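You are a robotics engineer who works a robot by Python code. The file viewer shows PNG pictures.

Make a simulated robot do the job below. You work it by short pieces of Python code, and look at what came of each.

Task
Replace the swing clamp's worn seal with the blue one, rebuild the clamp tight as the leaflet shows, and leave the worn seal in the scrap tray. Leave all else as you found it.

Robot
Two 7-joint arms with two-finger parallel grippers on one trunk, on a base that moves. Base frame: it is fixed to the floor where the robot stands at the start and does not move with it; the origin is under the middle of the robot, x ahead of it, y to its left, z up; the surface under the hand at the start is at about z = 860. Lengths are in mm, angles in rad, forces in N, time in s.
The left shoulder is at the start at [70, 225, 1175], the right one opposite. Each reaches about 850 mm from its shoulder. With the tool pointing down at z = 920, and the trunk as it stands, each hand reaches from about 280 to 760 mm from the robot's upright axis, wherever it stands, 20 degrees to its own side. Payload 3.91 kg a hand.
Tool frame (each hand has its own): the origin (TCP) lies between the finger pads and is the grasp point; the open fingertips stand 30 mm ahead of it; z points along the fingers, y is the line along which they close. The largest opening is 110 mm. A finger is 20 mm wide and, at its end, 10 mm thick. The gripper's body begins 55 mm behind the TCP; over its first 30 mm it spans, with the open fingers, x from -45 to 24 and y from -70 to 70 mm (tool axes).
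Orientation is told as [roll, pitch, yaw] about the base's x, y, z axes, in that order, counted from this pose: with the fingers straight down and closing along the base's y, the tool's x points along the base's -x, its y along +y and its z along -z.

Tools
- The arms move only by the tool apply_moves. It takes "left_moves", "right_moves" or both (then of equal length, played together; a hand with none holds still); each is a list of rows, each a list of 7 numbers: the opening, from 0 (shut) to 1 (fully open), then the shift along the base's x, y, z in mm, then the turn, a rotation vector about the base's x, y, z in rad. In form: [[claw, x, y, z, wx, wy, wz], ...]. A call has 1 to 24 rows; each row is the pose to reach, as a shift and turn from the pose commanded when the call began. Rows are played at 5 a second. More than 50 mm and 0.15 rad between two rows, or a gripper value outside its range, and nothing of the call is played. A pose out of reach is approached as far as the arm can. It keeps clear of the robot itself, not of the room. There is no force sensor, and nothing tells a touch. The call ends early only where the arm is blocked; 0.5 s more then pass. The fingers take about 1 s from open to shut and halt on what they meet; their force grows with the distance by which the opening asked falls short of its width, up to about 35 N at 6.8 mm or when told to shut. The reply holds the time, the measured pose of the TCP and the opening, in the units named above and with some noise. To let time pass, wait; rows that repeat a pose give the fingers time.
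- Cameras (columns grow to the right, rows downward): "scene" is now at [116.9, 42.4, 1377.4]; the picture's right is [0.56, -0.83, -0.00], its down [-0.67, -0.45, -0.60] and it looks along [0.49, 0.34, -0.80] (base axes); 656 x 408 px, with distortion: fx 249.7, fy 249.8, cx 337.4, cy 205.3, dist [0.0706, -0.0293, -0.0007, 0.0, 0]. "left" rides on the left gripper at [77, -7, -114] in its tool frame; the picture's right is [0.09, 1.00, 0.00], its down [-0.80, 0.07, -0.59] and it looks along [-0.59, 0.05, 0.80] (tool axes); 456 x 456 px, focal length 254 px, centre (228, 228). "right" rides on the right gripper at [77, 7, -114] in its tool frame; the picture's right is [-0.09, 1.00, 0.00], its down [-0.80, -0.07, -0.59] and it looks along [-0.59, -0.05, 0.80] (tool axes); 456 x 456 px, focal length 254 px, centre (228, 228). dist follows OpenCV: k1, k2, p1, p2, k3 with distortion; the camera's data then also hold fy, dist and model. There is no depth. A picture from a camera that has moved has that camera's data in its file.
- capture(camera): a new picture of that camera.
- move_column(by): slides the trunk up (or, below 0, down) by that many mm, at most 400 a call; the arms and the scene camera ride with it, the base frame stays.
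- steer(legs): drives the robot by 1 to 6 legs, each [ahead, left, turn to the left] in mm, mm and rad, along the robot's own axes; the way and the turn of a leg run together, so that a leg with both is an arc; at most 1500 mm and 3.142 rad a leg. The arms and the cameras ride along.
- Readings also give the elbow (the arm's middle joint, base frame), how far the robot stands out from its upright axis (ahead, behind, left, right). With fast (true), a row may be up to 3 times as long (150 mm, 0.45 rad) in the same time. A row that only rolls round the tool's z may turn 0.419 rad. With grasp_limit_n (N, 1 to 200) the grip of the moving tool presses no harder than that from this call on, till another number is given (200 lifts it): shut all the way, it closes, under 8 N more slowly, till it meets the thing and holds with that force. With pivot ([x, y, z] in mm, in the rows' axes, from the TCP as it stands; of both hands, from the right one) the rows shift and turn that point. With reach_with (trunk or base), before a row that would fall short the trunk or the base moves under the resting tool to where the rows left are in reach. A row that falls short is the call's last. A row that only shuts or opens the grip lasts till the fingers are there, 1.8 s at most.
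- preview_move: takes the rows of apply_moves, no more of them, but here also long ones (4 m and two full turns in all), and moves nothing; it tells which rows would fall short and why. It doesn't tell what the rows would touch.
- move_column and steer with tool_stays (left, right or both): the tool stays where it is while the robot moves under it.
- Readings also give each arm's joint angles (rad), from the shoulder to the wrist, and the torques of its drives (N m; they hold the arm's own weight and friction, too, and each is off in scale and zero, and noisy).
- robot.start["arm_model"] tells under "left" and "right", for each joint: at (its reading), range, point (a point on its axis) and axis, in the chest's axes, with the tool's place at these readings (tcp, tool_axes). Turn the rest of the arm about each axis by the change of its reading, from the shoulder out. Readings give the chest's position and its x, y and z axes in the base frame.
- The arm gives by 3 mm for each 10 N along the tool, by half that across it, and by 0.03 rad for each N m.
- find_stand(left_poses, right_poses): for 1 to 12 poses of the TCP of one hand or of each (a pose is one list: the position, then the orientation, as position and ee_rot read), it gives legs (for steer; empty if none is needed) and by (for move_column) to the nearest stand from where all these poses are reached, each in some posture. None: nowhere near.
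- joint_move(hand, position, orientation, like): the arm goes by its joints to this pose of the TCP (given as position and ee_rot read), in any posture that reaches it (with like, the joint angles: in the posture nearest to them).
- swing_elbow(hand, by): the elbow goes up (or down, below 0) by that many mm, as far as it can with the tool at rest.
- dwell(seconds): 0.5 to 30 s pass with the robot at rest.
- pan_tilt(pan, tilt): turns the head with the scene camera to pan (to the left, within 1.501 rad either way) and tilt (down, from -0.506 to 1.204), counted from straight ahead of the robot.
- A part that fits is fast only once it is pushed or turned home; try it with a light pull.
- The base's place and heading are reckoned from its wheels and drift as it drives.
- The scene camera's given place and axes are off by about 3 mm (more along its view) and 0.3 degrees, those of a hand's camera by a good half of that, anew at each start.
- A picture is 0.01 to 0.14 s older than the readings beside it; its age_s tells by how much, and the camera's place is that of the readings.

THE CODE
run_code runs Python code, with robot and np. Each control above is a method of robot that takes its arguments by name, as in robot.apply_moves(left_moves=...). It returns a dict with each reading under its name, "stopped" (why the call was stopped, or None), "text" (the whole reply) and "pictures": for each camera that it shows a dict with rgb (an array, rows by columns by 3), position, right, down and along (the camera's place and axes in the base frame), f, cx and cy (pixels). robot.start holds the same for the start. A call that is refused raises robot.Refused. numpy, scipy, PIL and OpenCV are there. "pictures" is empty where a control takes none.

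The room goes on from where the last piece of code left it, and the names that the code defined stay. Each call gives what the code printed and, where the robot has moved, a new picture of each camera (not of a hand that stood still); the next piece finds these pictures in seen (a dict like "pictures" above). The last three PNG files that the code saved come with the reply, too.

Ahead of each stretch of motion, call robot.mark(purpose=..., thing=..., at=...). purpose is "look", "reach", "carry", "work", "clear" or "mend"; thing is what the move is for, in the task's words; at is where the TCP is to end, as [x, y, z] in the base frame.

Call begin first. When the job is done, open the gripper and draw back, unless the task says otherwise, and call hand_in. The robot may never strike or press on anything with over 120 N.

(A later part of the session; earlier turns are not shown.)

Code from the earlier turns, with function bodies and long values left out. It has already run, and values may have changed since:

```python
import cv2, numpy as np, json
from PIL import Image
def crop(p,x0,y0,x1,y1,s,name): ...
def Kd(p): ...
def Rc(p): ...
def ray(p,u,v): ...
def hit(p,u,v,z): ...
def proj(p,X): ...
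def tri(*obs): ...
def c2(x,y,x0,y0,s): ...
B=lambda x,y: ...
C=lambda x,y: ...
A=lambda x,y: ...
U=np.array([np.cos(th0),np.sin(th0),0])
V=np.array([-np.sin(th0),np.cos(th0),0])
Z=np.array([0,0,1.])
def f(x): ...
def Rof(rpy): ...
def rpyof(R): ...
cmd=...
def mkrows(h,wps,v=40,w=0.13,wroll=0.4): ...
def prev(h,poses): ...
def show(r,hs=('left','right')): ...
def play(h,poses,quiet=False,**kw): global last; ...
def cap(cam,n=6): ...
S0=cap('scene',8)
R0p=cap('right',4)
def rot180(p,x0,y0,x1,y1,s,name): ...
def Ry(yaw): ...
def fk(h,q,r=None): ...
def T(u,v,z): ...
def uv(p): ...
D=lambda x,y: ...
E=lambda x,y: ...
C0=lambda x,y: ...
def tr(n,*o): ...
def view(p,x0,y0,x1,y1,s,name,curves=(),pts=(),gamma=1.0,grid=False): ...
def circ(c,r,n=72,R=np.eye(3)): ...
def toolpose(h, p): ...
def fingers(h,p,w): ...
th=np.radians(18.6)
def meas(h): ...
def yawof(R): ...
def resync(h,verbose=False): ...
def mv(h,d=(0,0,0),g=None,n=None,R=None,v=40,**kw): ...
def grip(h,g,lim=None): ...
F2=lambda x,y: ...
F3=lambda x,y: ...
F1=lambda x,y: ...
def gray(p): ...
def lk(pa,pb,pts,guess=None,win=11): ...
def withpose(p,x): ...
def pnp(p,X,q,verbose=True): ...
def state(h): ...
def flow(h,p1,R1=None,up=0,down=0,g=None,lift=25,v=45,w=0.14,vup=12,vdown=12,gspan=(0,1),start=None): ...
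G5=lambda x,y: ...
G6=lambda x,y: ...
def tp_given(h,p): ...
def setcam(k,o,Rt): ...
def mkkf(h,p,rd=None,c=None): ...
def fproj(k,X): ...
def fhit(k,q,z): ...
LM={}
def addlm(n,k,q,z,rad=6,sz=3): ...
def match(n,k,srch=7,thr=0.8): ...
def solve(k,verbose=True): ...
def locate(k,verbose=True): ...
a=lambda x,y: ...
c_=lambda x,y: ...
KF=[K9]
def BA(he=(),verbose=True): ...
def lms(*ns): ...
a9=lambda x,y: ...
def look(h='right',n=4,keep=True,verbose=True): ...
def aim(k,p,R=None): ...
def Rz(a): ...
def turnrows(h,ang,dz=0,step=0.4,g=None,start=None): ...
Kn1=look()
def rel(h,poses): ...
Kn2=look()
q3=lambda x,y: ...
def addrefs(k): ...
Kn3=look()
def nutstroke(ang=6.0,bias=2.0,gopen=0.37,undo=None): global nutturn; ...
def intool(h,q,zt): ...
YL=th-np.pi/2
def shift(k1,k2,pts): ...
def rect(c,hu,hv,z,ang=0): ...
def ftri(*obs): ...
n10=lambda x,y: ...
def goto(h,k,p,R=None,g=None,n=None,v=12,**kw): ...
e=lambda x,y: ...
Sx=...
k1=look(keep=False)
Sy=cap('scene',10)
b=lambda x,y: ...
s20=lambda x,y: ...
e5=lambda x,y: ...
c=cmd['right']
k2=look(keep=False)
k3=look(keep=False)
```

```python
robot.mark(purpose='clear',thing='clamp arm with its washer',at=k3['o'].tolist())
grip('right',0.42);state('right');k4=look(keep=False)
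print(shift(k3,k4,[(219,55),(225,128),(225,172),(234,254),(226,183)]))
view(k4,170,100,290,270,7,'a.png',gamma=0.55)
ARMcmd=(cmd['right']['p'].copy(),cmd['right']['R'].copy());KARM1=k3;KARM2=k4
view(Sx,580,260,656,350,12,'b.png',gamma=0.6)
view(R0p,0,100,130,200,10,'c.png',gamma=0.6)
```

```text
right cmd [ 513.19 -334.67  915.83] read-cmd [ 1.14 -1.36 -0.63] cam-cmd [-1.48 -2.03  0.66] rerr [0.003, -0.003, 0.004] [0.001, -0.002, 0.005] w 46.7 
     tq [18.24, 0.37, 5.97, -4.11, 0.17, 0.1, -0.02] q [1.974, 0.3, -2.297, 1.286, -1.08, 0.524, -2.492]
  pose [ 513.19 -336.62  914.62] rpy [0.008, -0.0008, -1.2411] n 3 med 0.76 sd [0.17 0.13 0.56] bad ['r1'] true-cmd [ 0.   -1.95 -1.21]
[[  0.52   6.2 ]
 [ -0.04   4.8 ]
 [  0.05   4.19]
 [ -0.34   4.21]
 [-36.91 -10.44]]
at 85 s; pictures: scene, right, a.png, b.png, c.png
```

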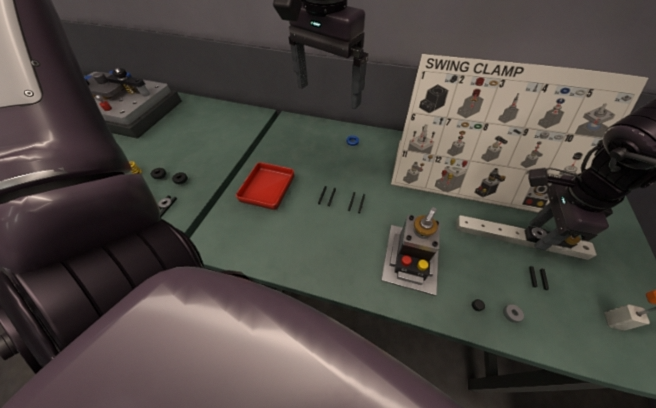

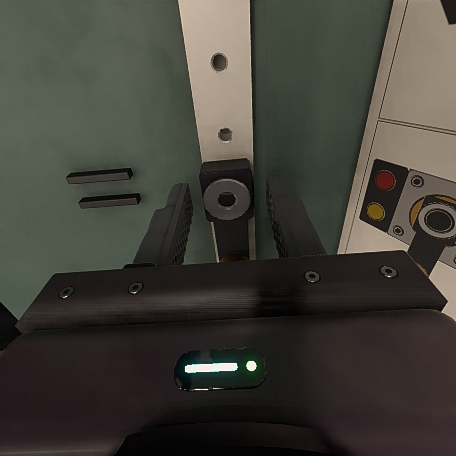

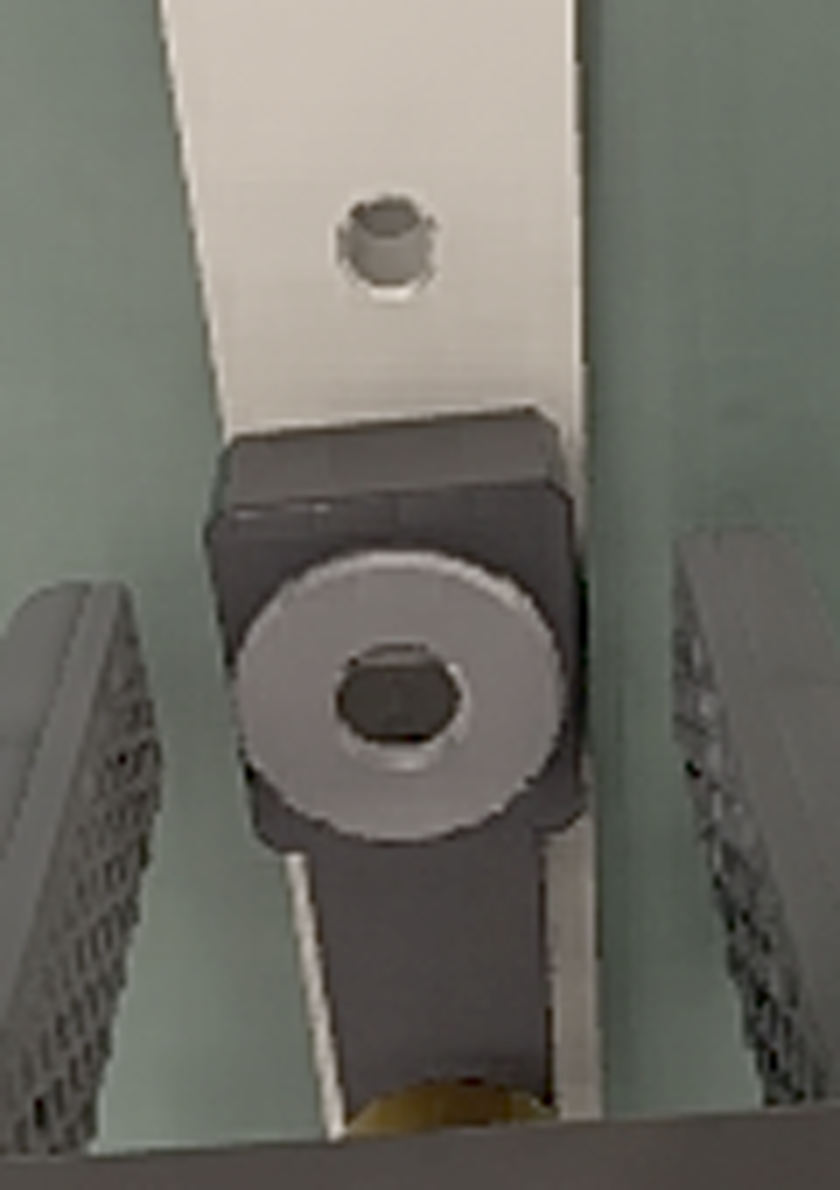

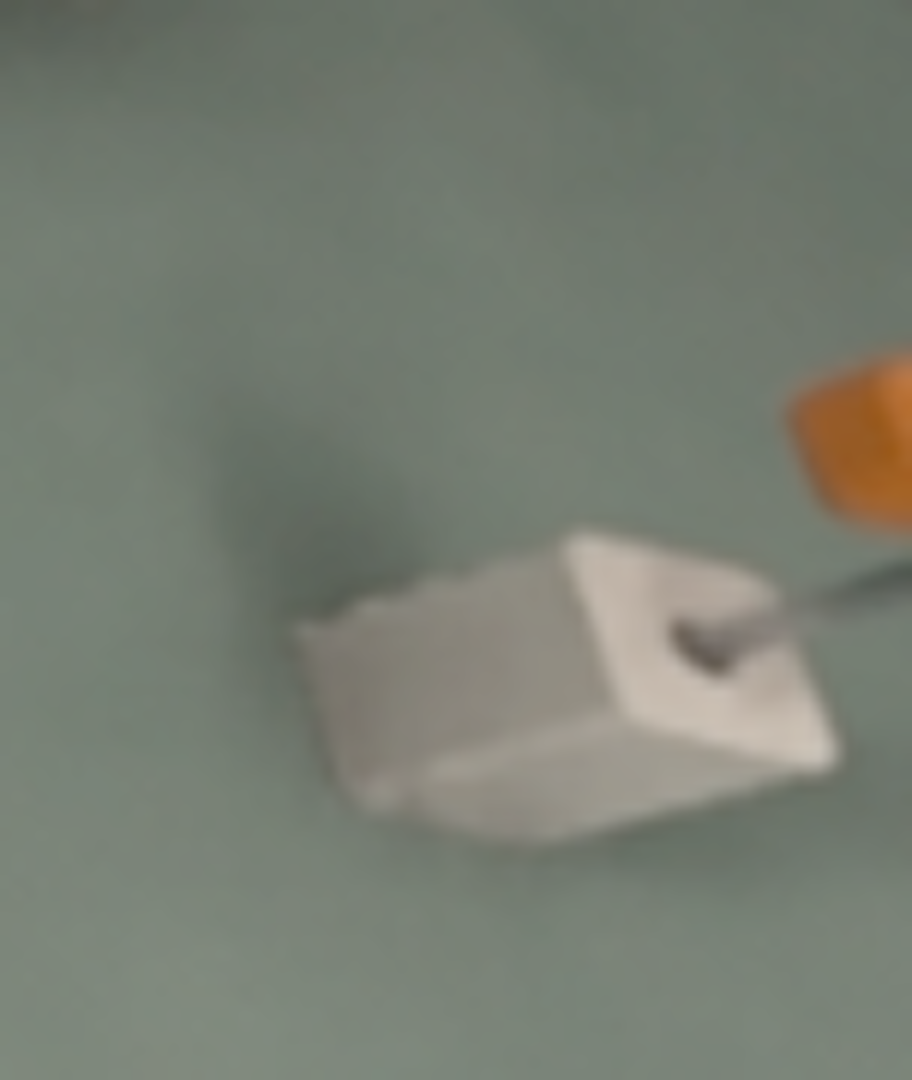

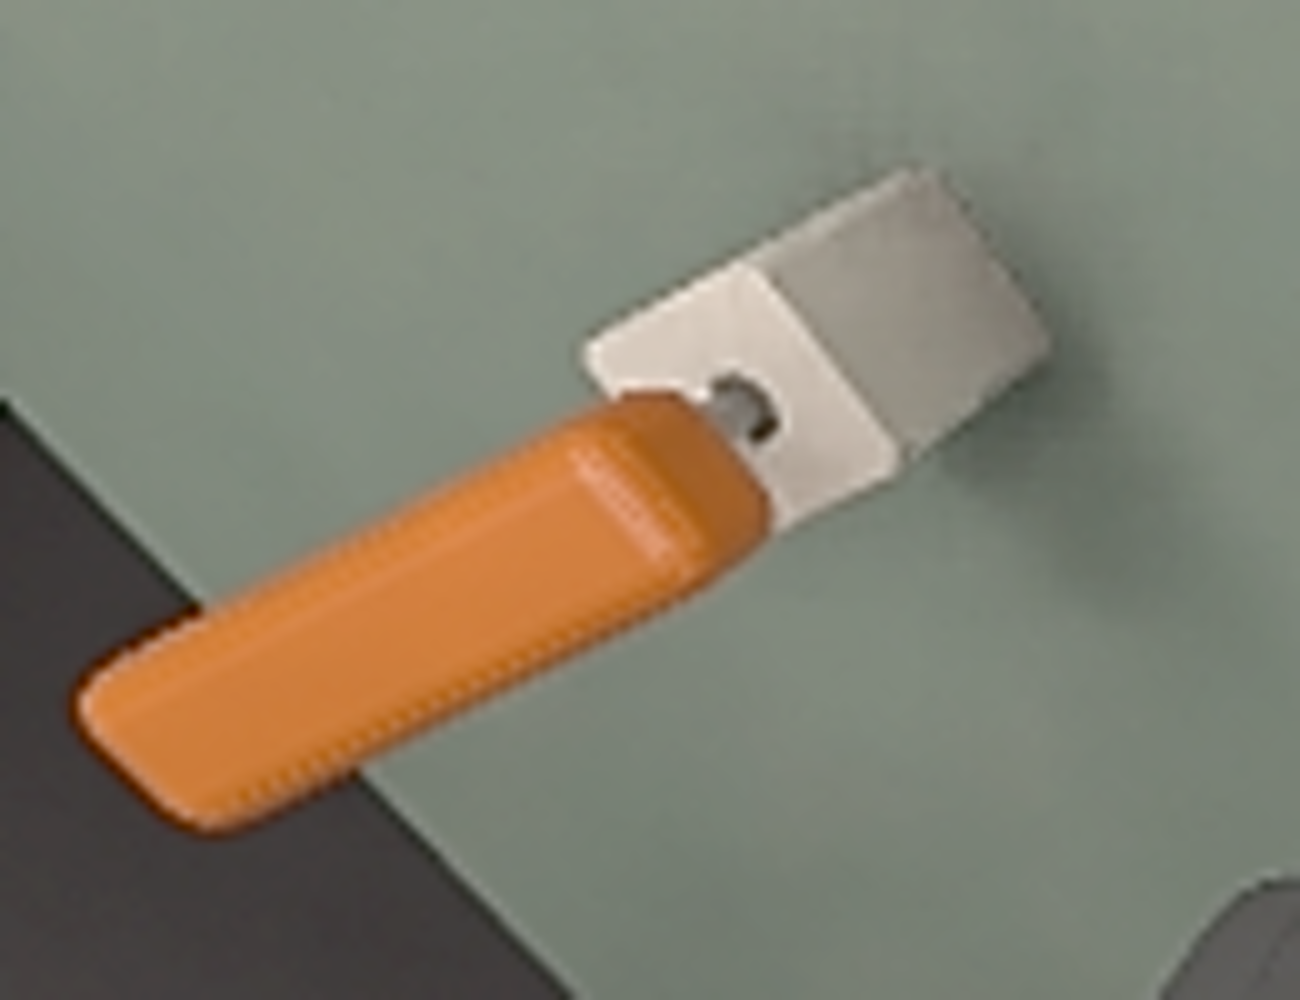

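```python
KR0=KF[5];r10=lambda x,y:np.array(c2(x,y,0,100,10))
print('hole',uv(fhit(KR0,r10(742,410),909.7)[0]))
print('stand top',[uv(p) for p in fhit(KR0,np.array([r10(580,350),r10(748,260),r10(903,470)]),909.7)])
print('stand bottom',[uv(p) for p in fhit(KR0,np.array([r10(925,165),r10(1052,345)]),860)])
for z in(970,980,990,1000): print(z,[uv(p)[:2] for p in fhit(KR0,np.array([r10(572,455),r10(665,570),r10(105,700),r10(205,815),r10(387,635)]),z)])
r=robot.pan_tilt(pan=0.15,tilt=0.927) if False else None
```

```text
hole [ 375.42 -456.48  909.7 ]
stand top [array([ 362.09, -469.14,  909.7 ]), array([ 362.13, -443.03,  909.7 ]), array([ 389.09, -443.58,  909.7 ])]
stand bottom [array([ 362.47, -443.85,  860.  ]), array([ 388.15, -443.87,  860.  ])]
970 [array([ 369.17, -434.56]), array([ 381.91, -434.86]), array([ 369.11, -499.67]), array([ 382.95, -501.21]), array([ 375.69, -466.57])]
980 [array([ 368.81, -427.07]), array([ 381.05, -427.36]), array([ 368.76, -489.61]), array([ 382.05, -491.09]), array([ 375.08, -457.81])]
990 [array([ 368.46, -419.58]), array([ 380.2 , -419.86]), array([ 368.4 , -479.55]), array([ 381.15, -480.97]), array([ 374.47, -449.06])]
1000 [array([ 368.1 , -412.09]), array([ 379.34, -412.36]), array([ 368.05, -469.49]), array([ 380.25, -470.84]), array([ 373.86, -440.3 ])]
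at 85 s; pictures: none, as the robot has not moved
```

```python
KEY=T(375.2,-456.8,0);YB=th-np.pi
off=T(0,-2.2,0)
poses=flow('right',KEY+Z*1030-off,R1=Ry(YB),up=24,down=0,lift=(25,15),g=0.84,gspan=(0.3,1),w=0.14)
r=prev('right',poses);print(len(poses))
if 'every' in r['text']:
    robot.mark(purpose='reach',thing='T-handle key',at=(KEY+Z*1030).tolist())
    play('right',poses,quiet=True);state('right')
    k=look(keep=False);view(k,0,0,456,280,3,'b.png',gamma=0.6,pts=[LM[n]['X'] for n in LM])
    view(k,150,100,310,240,8,'a.png',gamma=0.6)
```

```text
every row is in reach
17
right cmd [ 375.2 -454.6 1030. ] read-cmd [ 0.28 -1.33 -0.1 ] cam-cmd [0.01 0.06 1.4 ] rerr [-0.001, -0.006, 0.003] [0.002, -0.004, 0.003] w 92.3 
     tq [13.09, -5.38, 7.32, -4.0, 0.1, 0.07, 0.02] q [2.396, 0.81, -2.361, 1.682, -1.375, 0.506, -1.197]
  pose [ 375.92 -453.41 1030.92] rpy [-0.0004, 0.0048, -2.814] n 4 med 0.37 sd [0.42 0.45 0.67] bad ['r3'] true-cmd [0.72 1.19 0.92]
at 90 s; pictures: scene, right, b.png, a.png
```

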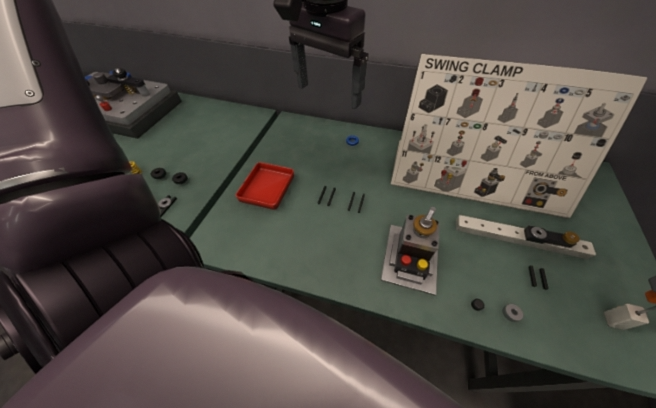

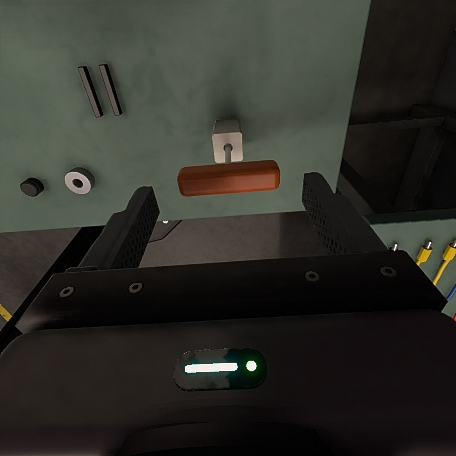

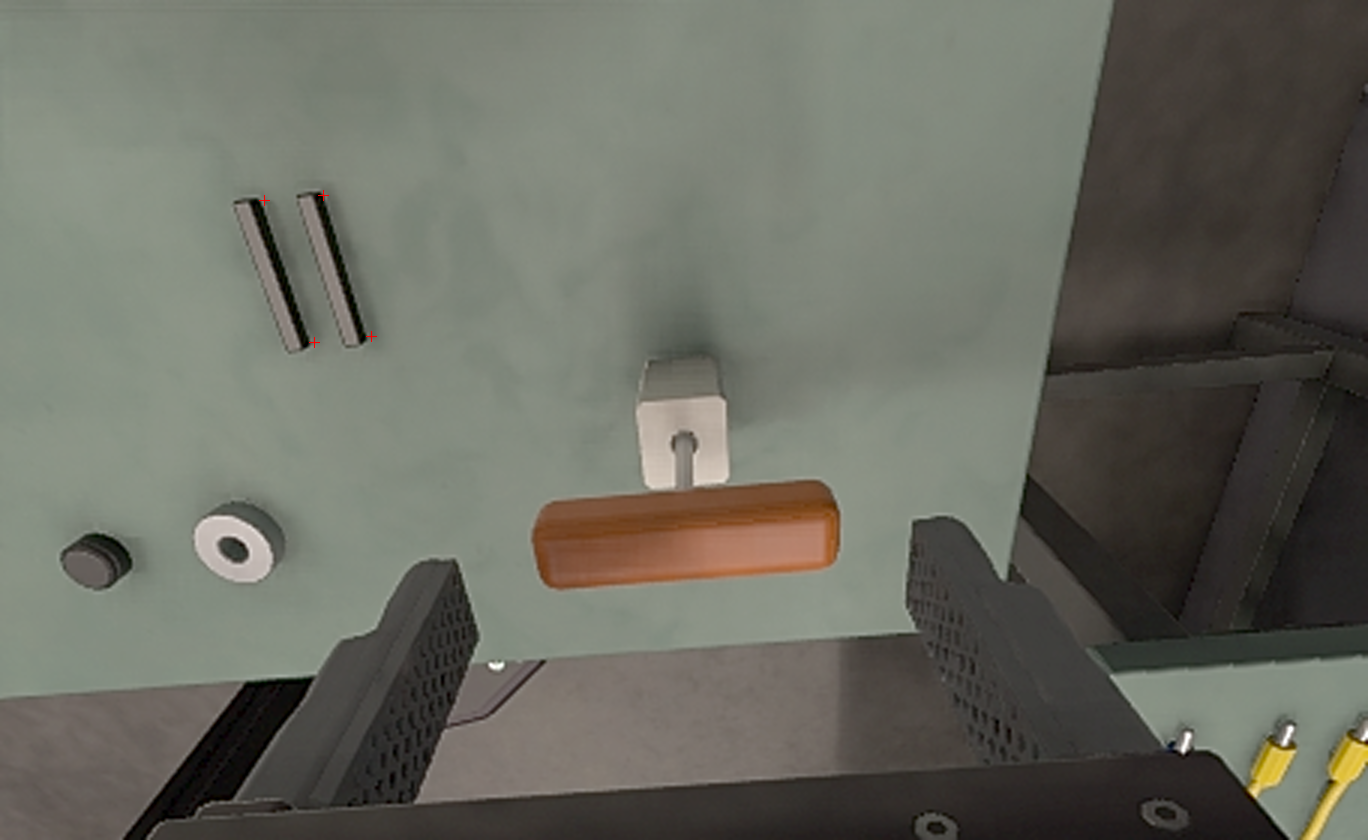

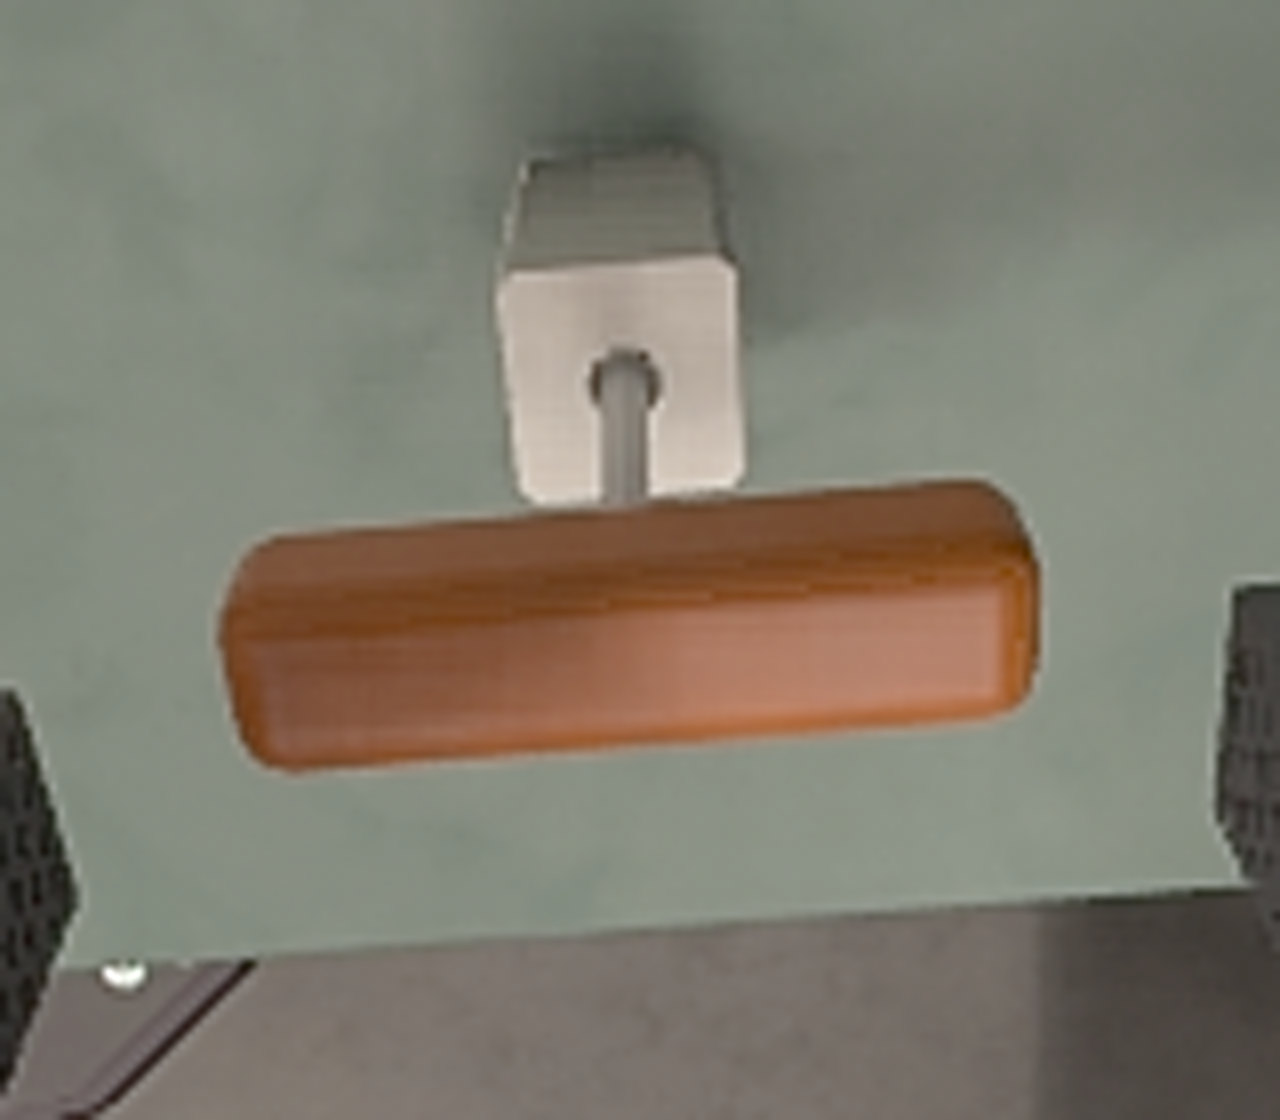

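```python
_match=match
def match(n,k,srch=7,thr=0.8):
    l=LM[n]
    if 'maxang' in l:
        X=l['X'];dv=lambda kk:(X-kk['position'])/np.linalg.norm(X-kk['position'])
        if np.degrees(np.arccos(min(1,dv(l['refs'][0][0])@dv(k))))>l['maxang']: return None
    return _match(n,k,srch,thr)
for n in LM:
    if n[0] in'rb' and n[1:].isdigit(): LM[n]['maxang']=14
locate(k);KK0=k
e=lambda x,y:np.array(c2(x,y,150,100,8))
Xh=ftri((k,e(626,383)),(KR0,r10(742,410)))
Xt=ftri((k,e(632,668)),(KR0,r10(387,635)))
for z in(979,981,983): print(z,[uv(p)[:2] for p in fhit(k,np.array([e(632,668),e(255,650),e(1000,590),e(275,755),e(1000,695)]),z)])
print([uv(p)[:2] for p in fhit(k,np.array([e(220,640),e(1041,590)]),976)])
print('stand',[uv(p)[:2] for p in fhit(k,np.array([e(626,383),e(505,380),e(743,372),e(620,260)]),909.7)])
print('cap',uv(fhit(k,np.array(q3(89,567)),874.3)[0]),'nut',uv(fhit(k,np.array(q3(234,548)),871.7)[0]))
```

```text
pose [ 375.78 -455.43 1030.34] rpy [0.0024, 0.0046, -2.8143] n 0 med 9.00 sd [0.78 0.78 0.78] bad [] true-cmd [ 0.58 -0.83  0.34]
[ 375.3  -456.13  910.34] [-0.07 -0.11 -0.1  -0.05]
[ 374.63 -456.19  982.23] [-0.32 -0.5  -0.51 -0.15]
979 [array([ 372.65, -456.27]), array([ 377.18, -423.2 ]), array([ 377.38, -488.74]), array([ 366.7 , -423.04]), array([ 367.23, -489.  ])]
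981 [array([ 373.63, -456.34]), array([ 378.1 , -423.67]), array([ 378.29, -488.41]), array([ 367.74, -423.51]), array([ 368.27, -488.67])]
983 [array([ 374.6 , -456.41]), array([ 379.02, -424.14]), array([ 379.21, -488.09]), array([ 368.79, -423.98]), array([ 369.31, -488.34])]
[array([ 377.03, -419.56]), array([ 375.7 , -492.84])]
stand [array([ 374.98, -456.16]), array([ 376.49, -442.24]), array([ 375.13, -469.74]), array([ 388.82, -456.63])]
cap [ 334.02 -218.68  874.3 ] nut [ 336.03 -276.9   871.7 ]
at 90 s; pictures: none, as the robot has not moved
```

```python
for n,q,z,r in [('st0',e(505,275),910,5),('st1',e(732,260),910,5),('nutc',q3(234,548),871.7,8),('capc',q3(89,567),874.3,6)]:
    addlm(n,k,q,z,r);LM[n]['maxang']=20
KF.append(k)
pg=T(374.6,-456.1,992.5)
robot.mark(purpose='reach',thing='T-handle key',at=pg.tolist())
goto('right',k,pg,Ry(YB),v=14);state('right');k=look();KK1=k
view(k,130,100,330,260,6,'a.png',gamma=0.6)
```

```text
right cmd [ 374.02 -455.27  992.16] read-cmd [-1.13 -1.16 -1.96] cam-cmd [-0.14 -0.83  0.22] rerr [0.005, -0.003, 0.007] [0.006, -0.0, 0.008] w 92.3 
     tq [13.43, -5.18, 7.74, -3.69, 0.15, -0.07, 0.05] q [2.32, 0.84, -2.368, 1.703, -1.309, 0.445, -1.171]
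  pose [ 374.56 -455.98  991.1 ] rpy [-0.0065, -0.0005, -2.8143] n 3 med 0.07 sd [0.23 0.21 0.49] bad [] true-cmd [ 0.54 -0.71 -1.06]
at 91 s; pictures: scene, right, a.png
```

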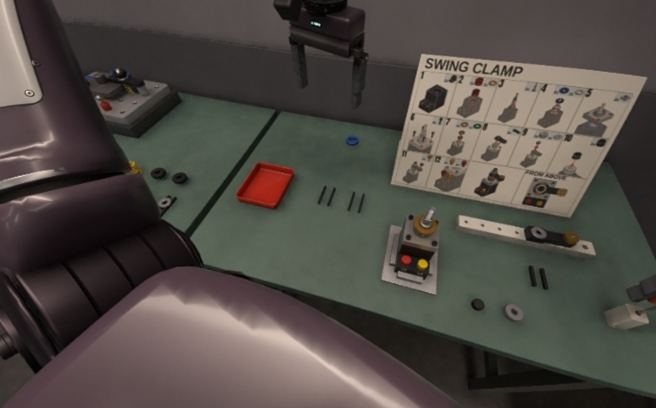

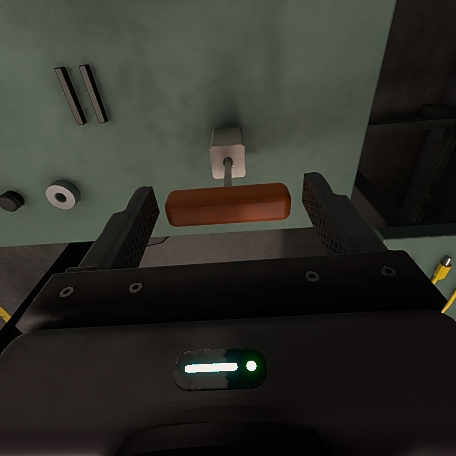

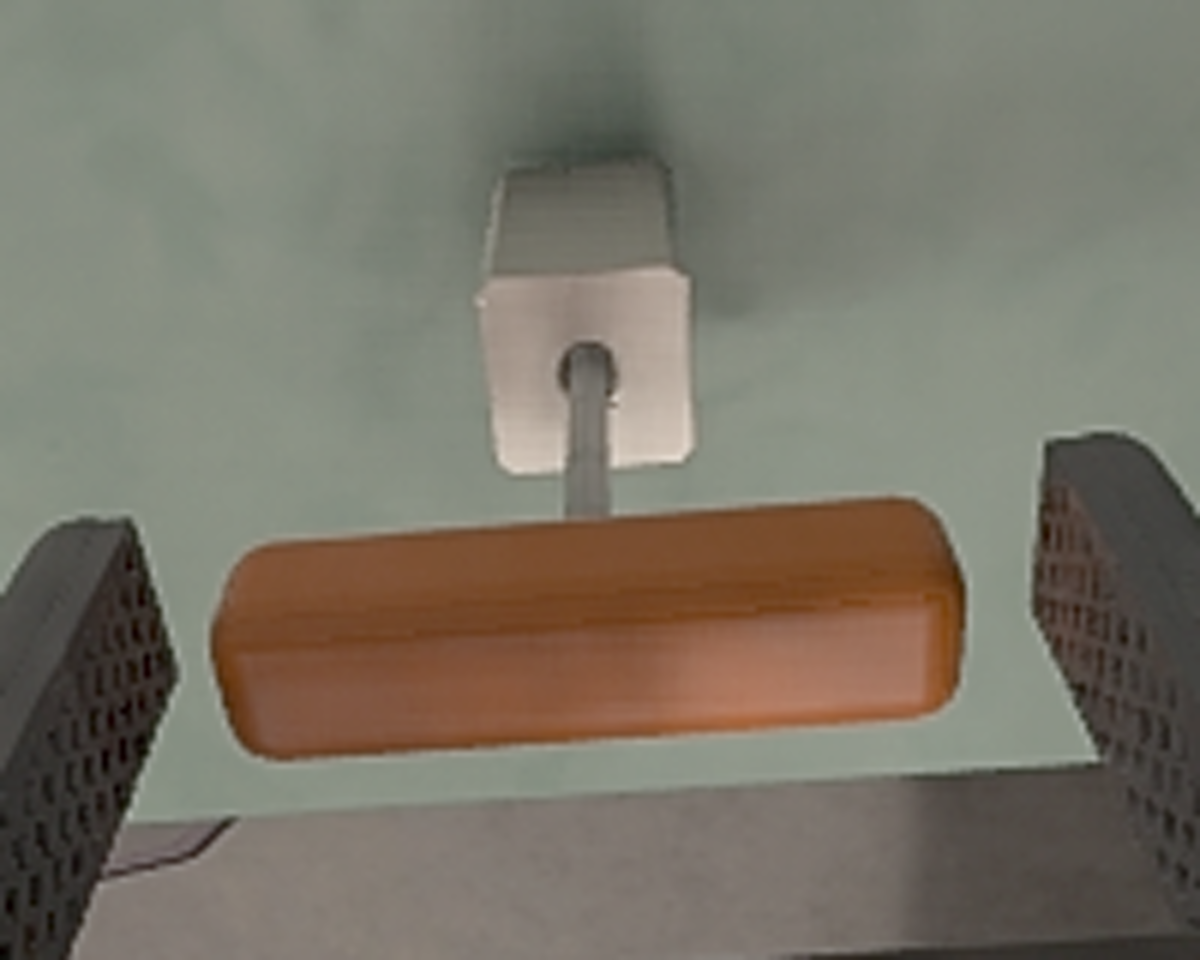

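```python
e=lambda x,y:np.array(c2(x,y,130,100,6))
print('handle',intool('right',e(590,667),8.9),'hole',intool('right',e(589,372),80.8))
grip('right',0,200);state('right');k=look();KK2=k;KEYcmd=(cmd['right']['p'].copy(),cmd['right']['R'].copy())
view(k,130,100,330,260,6,'a.png',gamma=0.6)
robot.mark(purpose='carry',thing='T-handle key',at=(pg+Z*62).tolist())
mv('right',(0,0,62),v=14);state('right');k=look();KK3=k
view(k,190,110,270,200,12,'b.png',gamma=0.6)
```

```text
handle [0.35 0.5  8.9 ] hole [ 0.85  0.53 80.8 ]
right cmd [ 374.02 -455.27  992.16] read-cmd [ 0.36 -2.08 -0.36] cam-cmd [-0.21 -1.63  0.69] rerr [0.003, -0.002, 0.007] [0.006, 0.001, 0.008] w 70.9 
     tq [14.34, -4.85, 7.39, -3.42, 0.01, -0.21, 0.04] q [2.32, 0.838, -2.367, 1.7, -1.312, 0.449, -1.175]
  pose [ 374.81 -455.95  991.97] rpy [-0.0059, -0.0022, -2.8136] n 3 med 0.11 sd [0.24 0.21 0.49] bad [] true-cmd [ 0.79 -0.67 -0.2 ]
right cmd [ 374.02 -455.27 1054.16] read-cmd [-0.21 -1.26 -0.86] cam-cmd [-0.99 -0.85  1.53] rerr [0.001, -0.002, 0.009] [0.003, 0.001, 0.007] w 70.9 
     tq [13.33, -5.49, 7.1, -4.3, 0.03, 0.04, 0.01] q [2.433, 0.791, -2.356, 1.649, -1.424, 0.555, -1.234]
  pose [ 374.75 -455.58 1053.97] rpy [-0.0037, -0.0019, -2.8129] n 4 med 0.09 sd [0.31 0.31 0.52] bad [] true-cmd [ 0.73 -0.3  -0.2 ]
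at 94 s; pictures: scene, right, a.png, b.png
```

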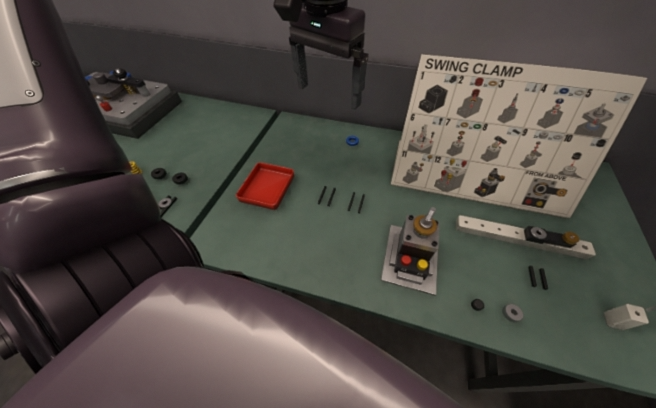

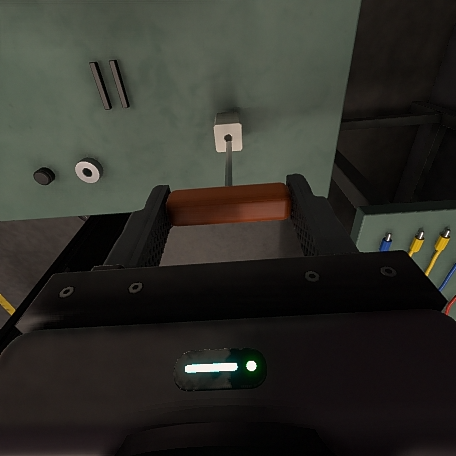

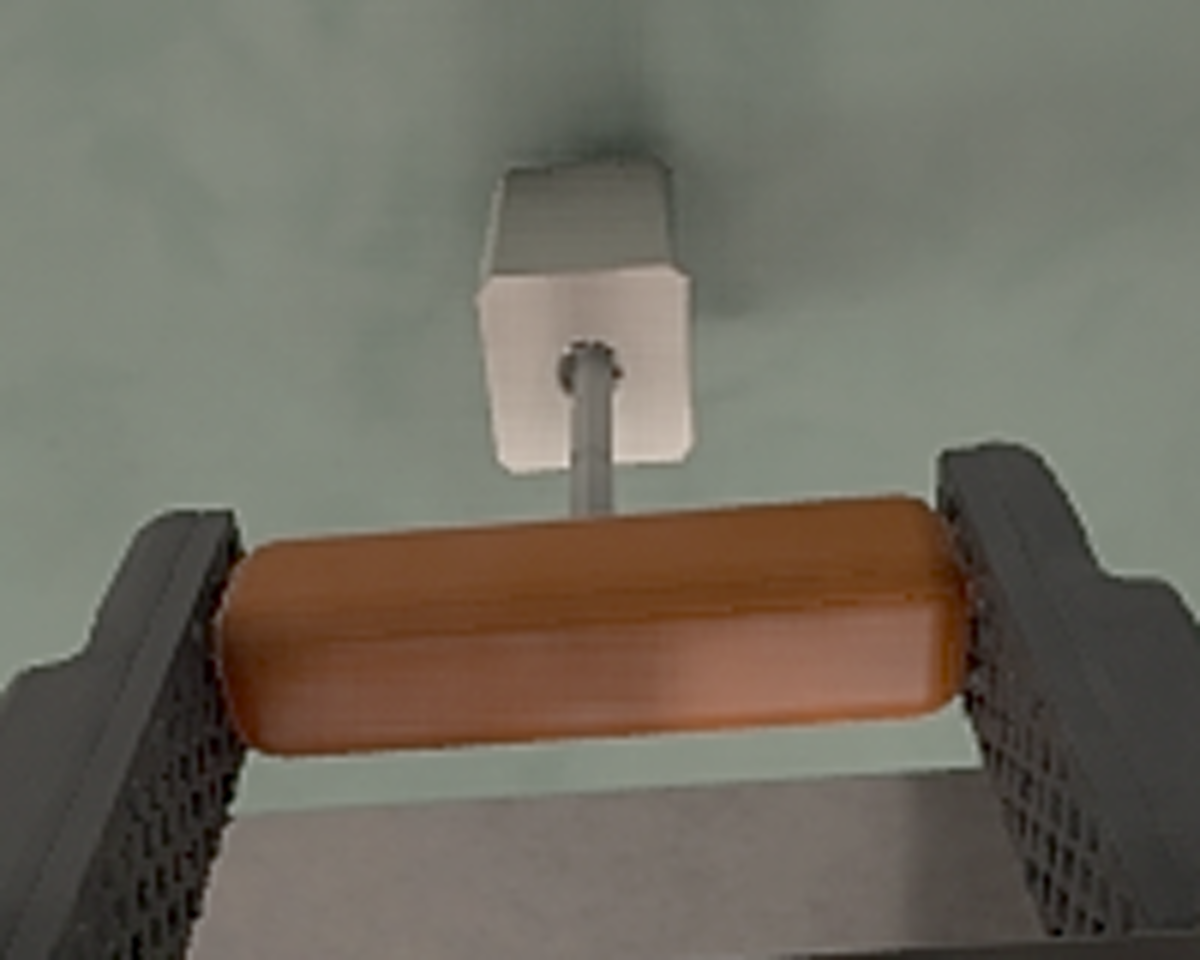

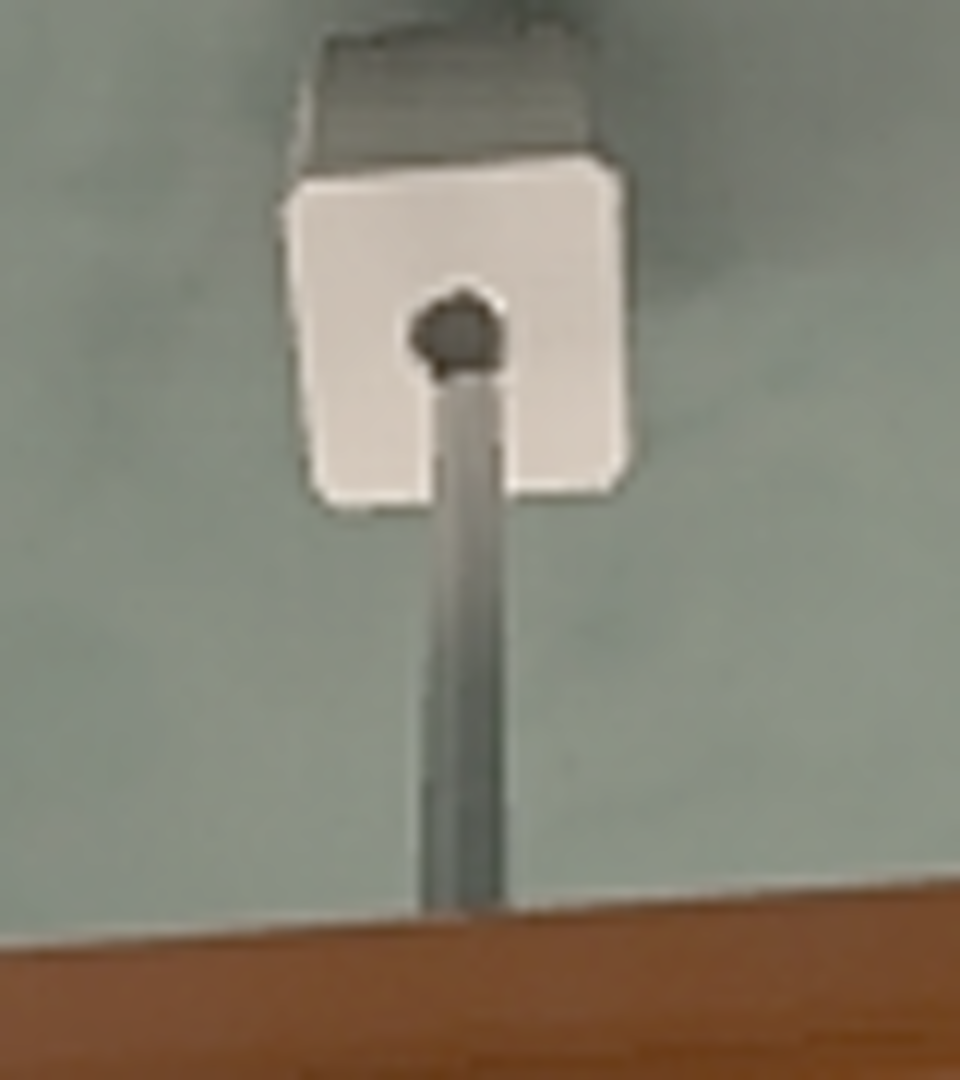

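```python
e=lambda x,y:np.array(c2(x,y,190,110,12))
for zt in(115,120,125,130): print(zt,intool('right',e(469,374),zt),intool('right',e(434,400),zt)[1],intool('right',e(504,400),zt)[1])
def topview(ks,c,z,half=7,s=30,gamma=0.5):
    """orthographic view of plane z round c (bench axes; up = +u, left = +v), mean of pictures"""
    n=int(2*half*s);g=(np.arange(n)+.5)/s-half
    gv,gu=np.meshgrid(-g,-g);Xs=(c[0]+gu.ravel())[:,None]*U+(c[1]+gv.ravel())[:,None]*V+Z*z
    ims=[]
    for k in ks:
        m=fproj(k,Xs).astype(np.float32)
        ims.append(cv2.remap(k['rgb'].astype(np.float32),m[:,0].reshape(n,n),m[:,1].reshape(n,n),cv2.INTER_CUBIC))
    im=np.clip(np.mean(ims,0),0,255)
    return (255*(im/255)**gamma).astype(np.uint8)
SC={'FL':(391.0,-62.4),'FR':(391.0,-110.35),'BL':(438.9,-62.4),'BR':(438.9,-110.4)}
KW=[k_ for k_ in KF if abs(yawof(k_['Rt'])-YL)<0.1 and abs(uv(k_['o'])[1]+88)<10]
print(len(KW))
rows=[[topview(ks,SC[n],953.2,s=20) for n in('FL','FR','BL','BR')] for ks in ([KF[2],KF[3],KF[4],KF[6],KF[7]],[Kn1],[Kn2],[Kn3],KW)]
Image.fromarray(np.vstack([np.hstack(r) for r in rows])).save('a.png')
```

```text
115 [  6.5    1.85 115.  ] -0.9132696673053058 4.2866977133608195
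120 [  4.94   1.74 120.  ] -1.0900102305816812 4.223802827637509
125 [  3.38   1.62 125.  ] -1.2667507938580567 4.160907941914199
130 [  1.81   1.5  130.  ] -1.4434913571344303 4.098013056190888
4
at 94 s; pictures: a.png
```

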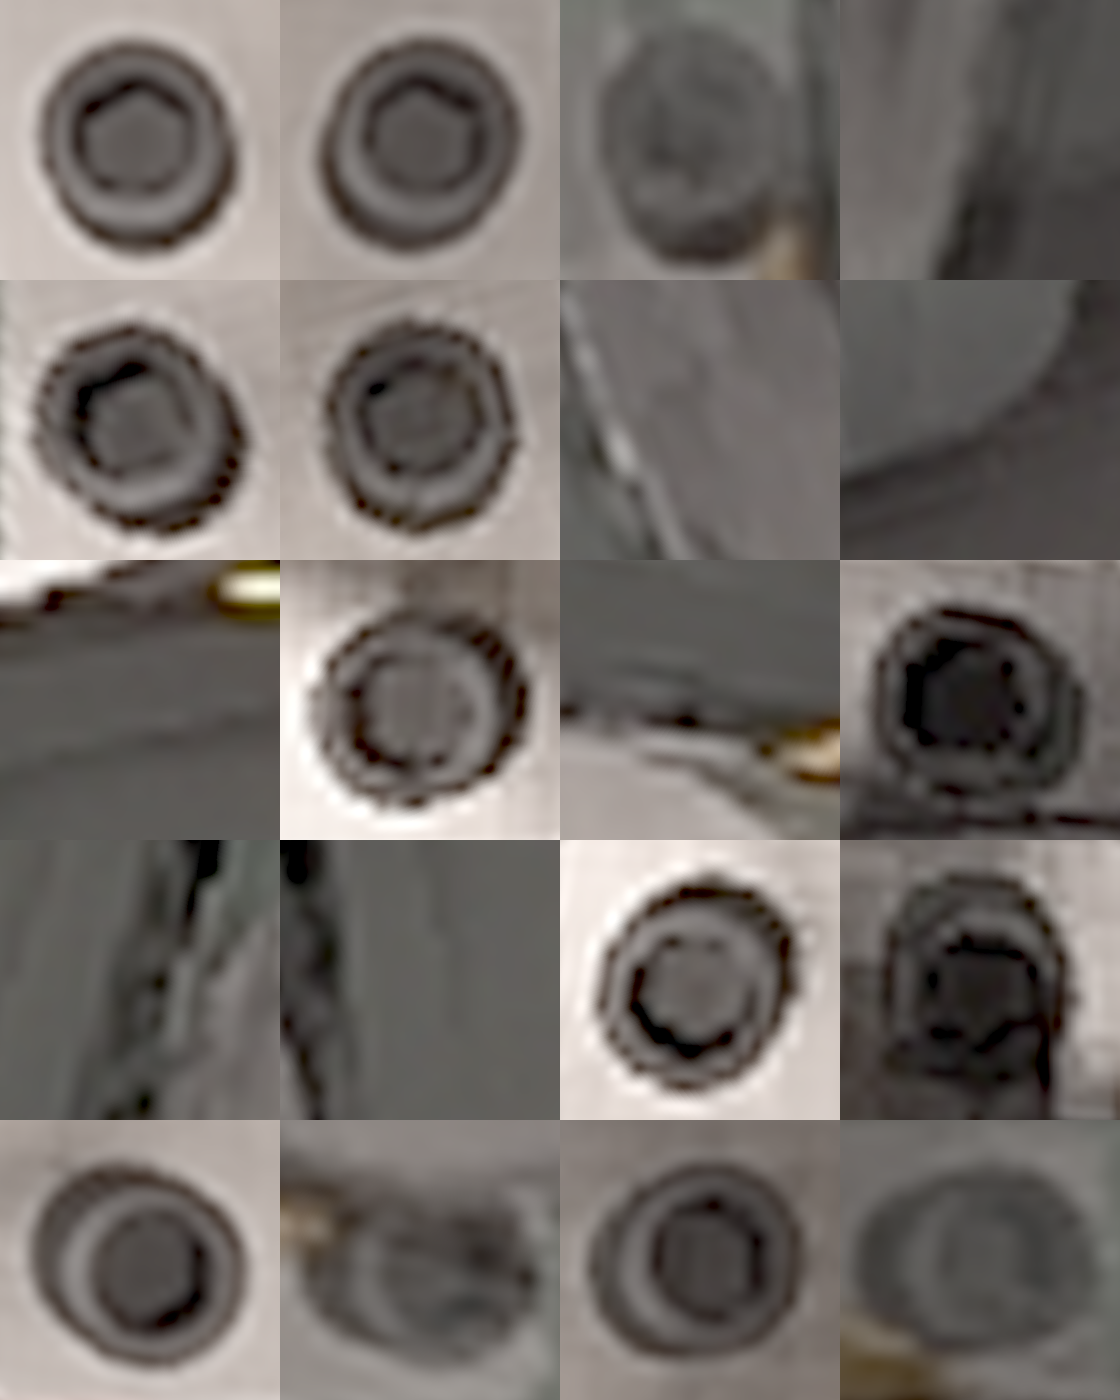

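```python
TIP=np.array([1.0,1.5,125.0]);ZH=955.0
Y0=th+np.radians(30)
def tcp_for(X,R): return np.array(X)-R@TIP
X=T(*SC['FR'],ZH+12);pt=tcp_for(X,Ry(Y0))
off=T(0.8,-1.5,0)
poses=flow('right',pt-off,R1=Ry(Y0),up=0,down=10,lift=(25,10),w=0.14)
r=prev('right',poses);print(len(poses),np.array([uv(p[0]) for p in poses])[::3])
if 'every' in r['text']:
    robot.mark(purpose='carry',thing='T-handle key',at=pt.tolist())
    play('right',poses,quiet=True);state('right')
    k=look();view(k,170,70,290,200,10,'a.png',[circ(T(*SC['FR'],ZH),4.7),circ(k['o']+k['Rt']@TIP,2.5)],gamma=0.6)
    Sx=cap('scene',8);view(Sx,400,190,470,270,14,'b.png',[circ(T(*SC['FR'],ZH),4.7),circ(T(*SC['FL'],ZH),4.7),circ(k['o']+k['Rt']@TIP,2.5)],gamma=0.6)
```

```text
Traceback (most recent call last):
  File "code58", line 8, in <module>
    r=prev('right',poses);print(len(poses),np.array([uv(p[0]) for p in poses])[::3])
  File "code4", line 21, in prev
    r=robot.preview_move(**{h+'_moves':rel(h,poses)});print(r['text']);return r
Refused: the rows must be a list of 1 to 24 entries
at 94 s; pictures: none, as the robot has not moved
```

```python
poses=flow('right',pt-off,R1=Ry(Y0),up=0,down=10,lift=(25,10),w=0.25,v=36,vdown=5)
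r=prev('right',poses);print(len(poses),np.array([uv(p[0]) for p in poses])[::3])
if 'every' in r['text']:
    robot.mark(purpose='carry',thing='T-handle key',at=pt.tolist())
    play('right',poses,quiet=True,fast=True);state('right')
    k=look();view(k,170,70,290,200,10,'a.png',[circ(T(*SC['FR'],ZH),4.7),circ(k['o']+k['Rt']@TIP,2.5)],gamma=0.6)
    Sx=cap('scene',8);view(Sx,400,190,470,270,14,'b.png',[circ(T(*SC['FR'],ZH),4.7),circ(T(*SC['FL'],ZH),4.7),circ(k['o']+k['Rt']@TIP,2.5)],gamma=0.6)
```

```text
every row is in reach
16 [[ 374.44 -447.2  1071.94]
 [ 377.77 -382.44 1098.14]
 [ 382.47 -291.27 1108.69]
 [ 387.19 -199.45 1110.23]
 [ 390.83 -128.88 1106.33]
 [ 391.82 -109.64 1092.  ]]
right cmd [ 391.82 -109.64 1092.  ] read-cmd [-0.39 -1.49  0.  ] cam-cmd [ 2.05 -1.75  2.47] rerr [-0.003, 0.007, 0.008] [-0.005, 0.003, 0.005] w 70.9 
     tq [12.57, 3.48, 5.66, -5.86, -0.01, 0.09, -0.02] q [2.423, 0.154, -1.922, 1.758, -1.206, 0.791, 2.316]
  pose [ 393.79 -111.21 1093.44] rpy [0.0017, 0.0063, 0.8531] n 19 med 0.21 sd [0.26 0.27 0.26] bad [] true-cmd [ 1.97 -1.57  1.44]
at 97 s; pictures: scene, right, a.png, b.png
```

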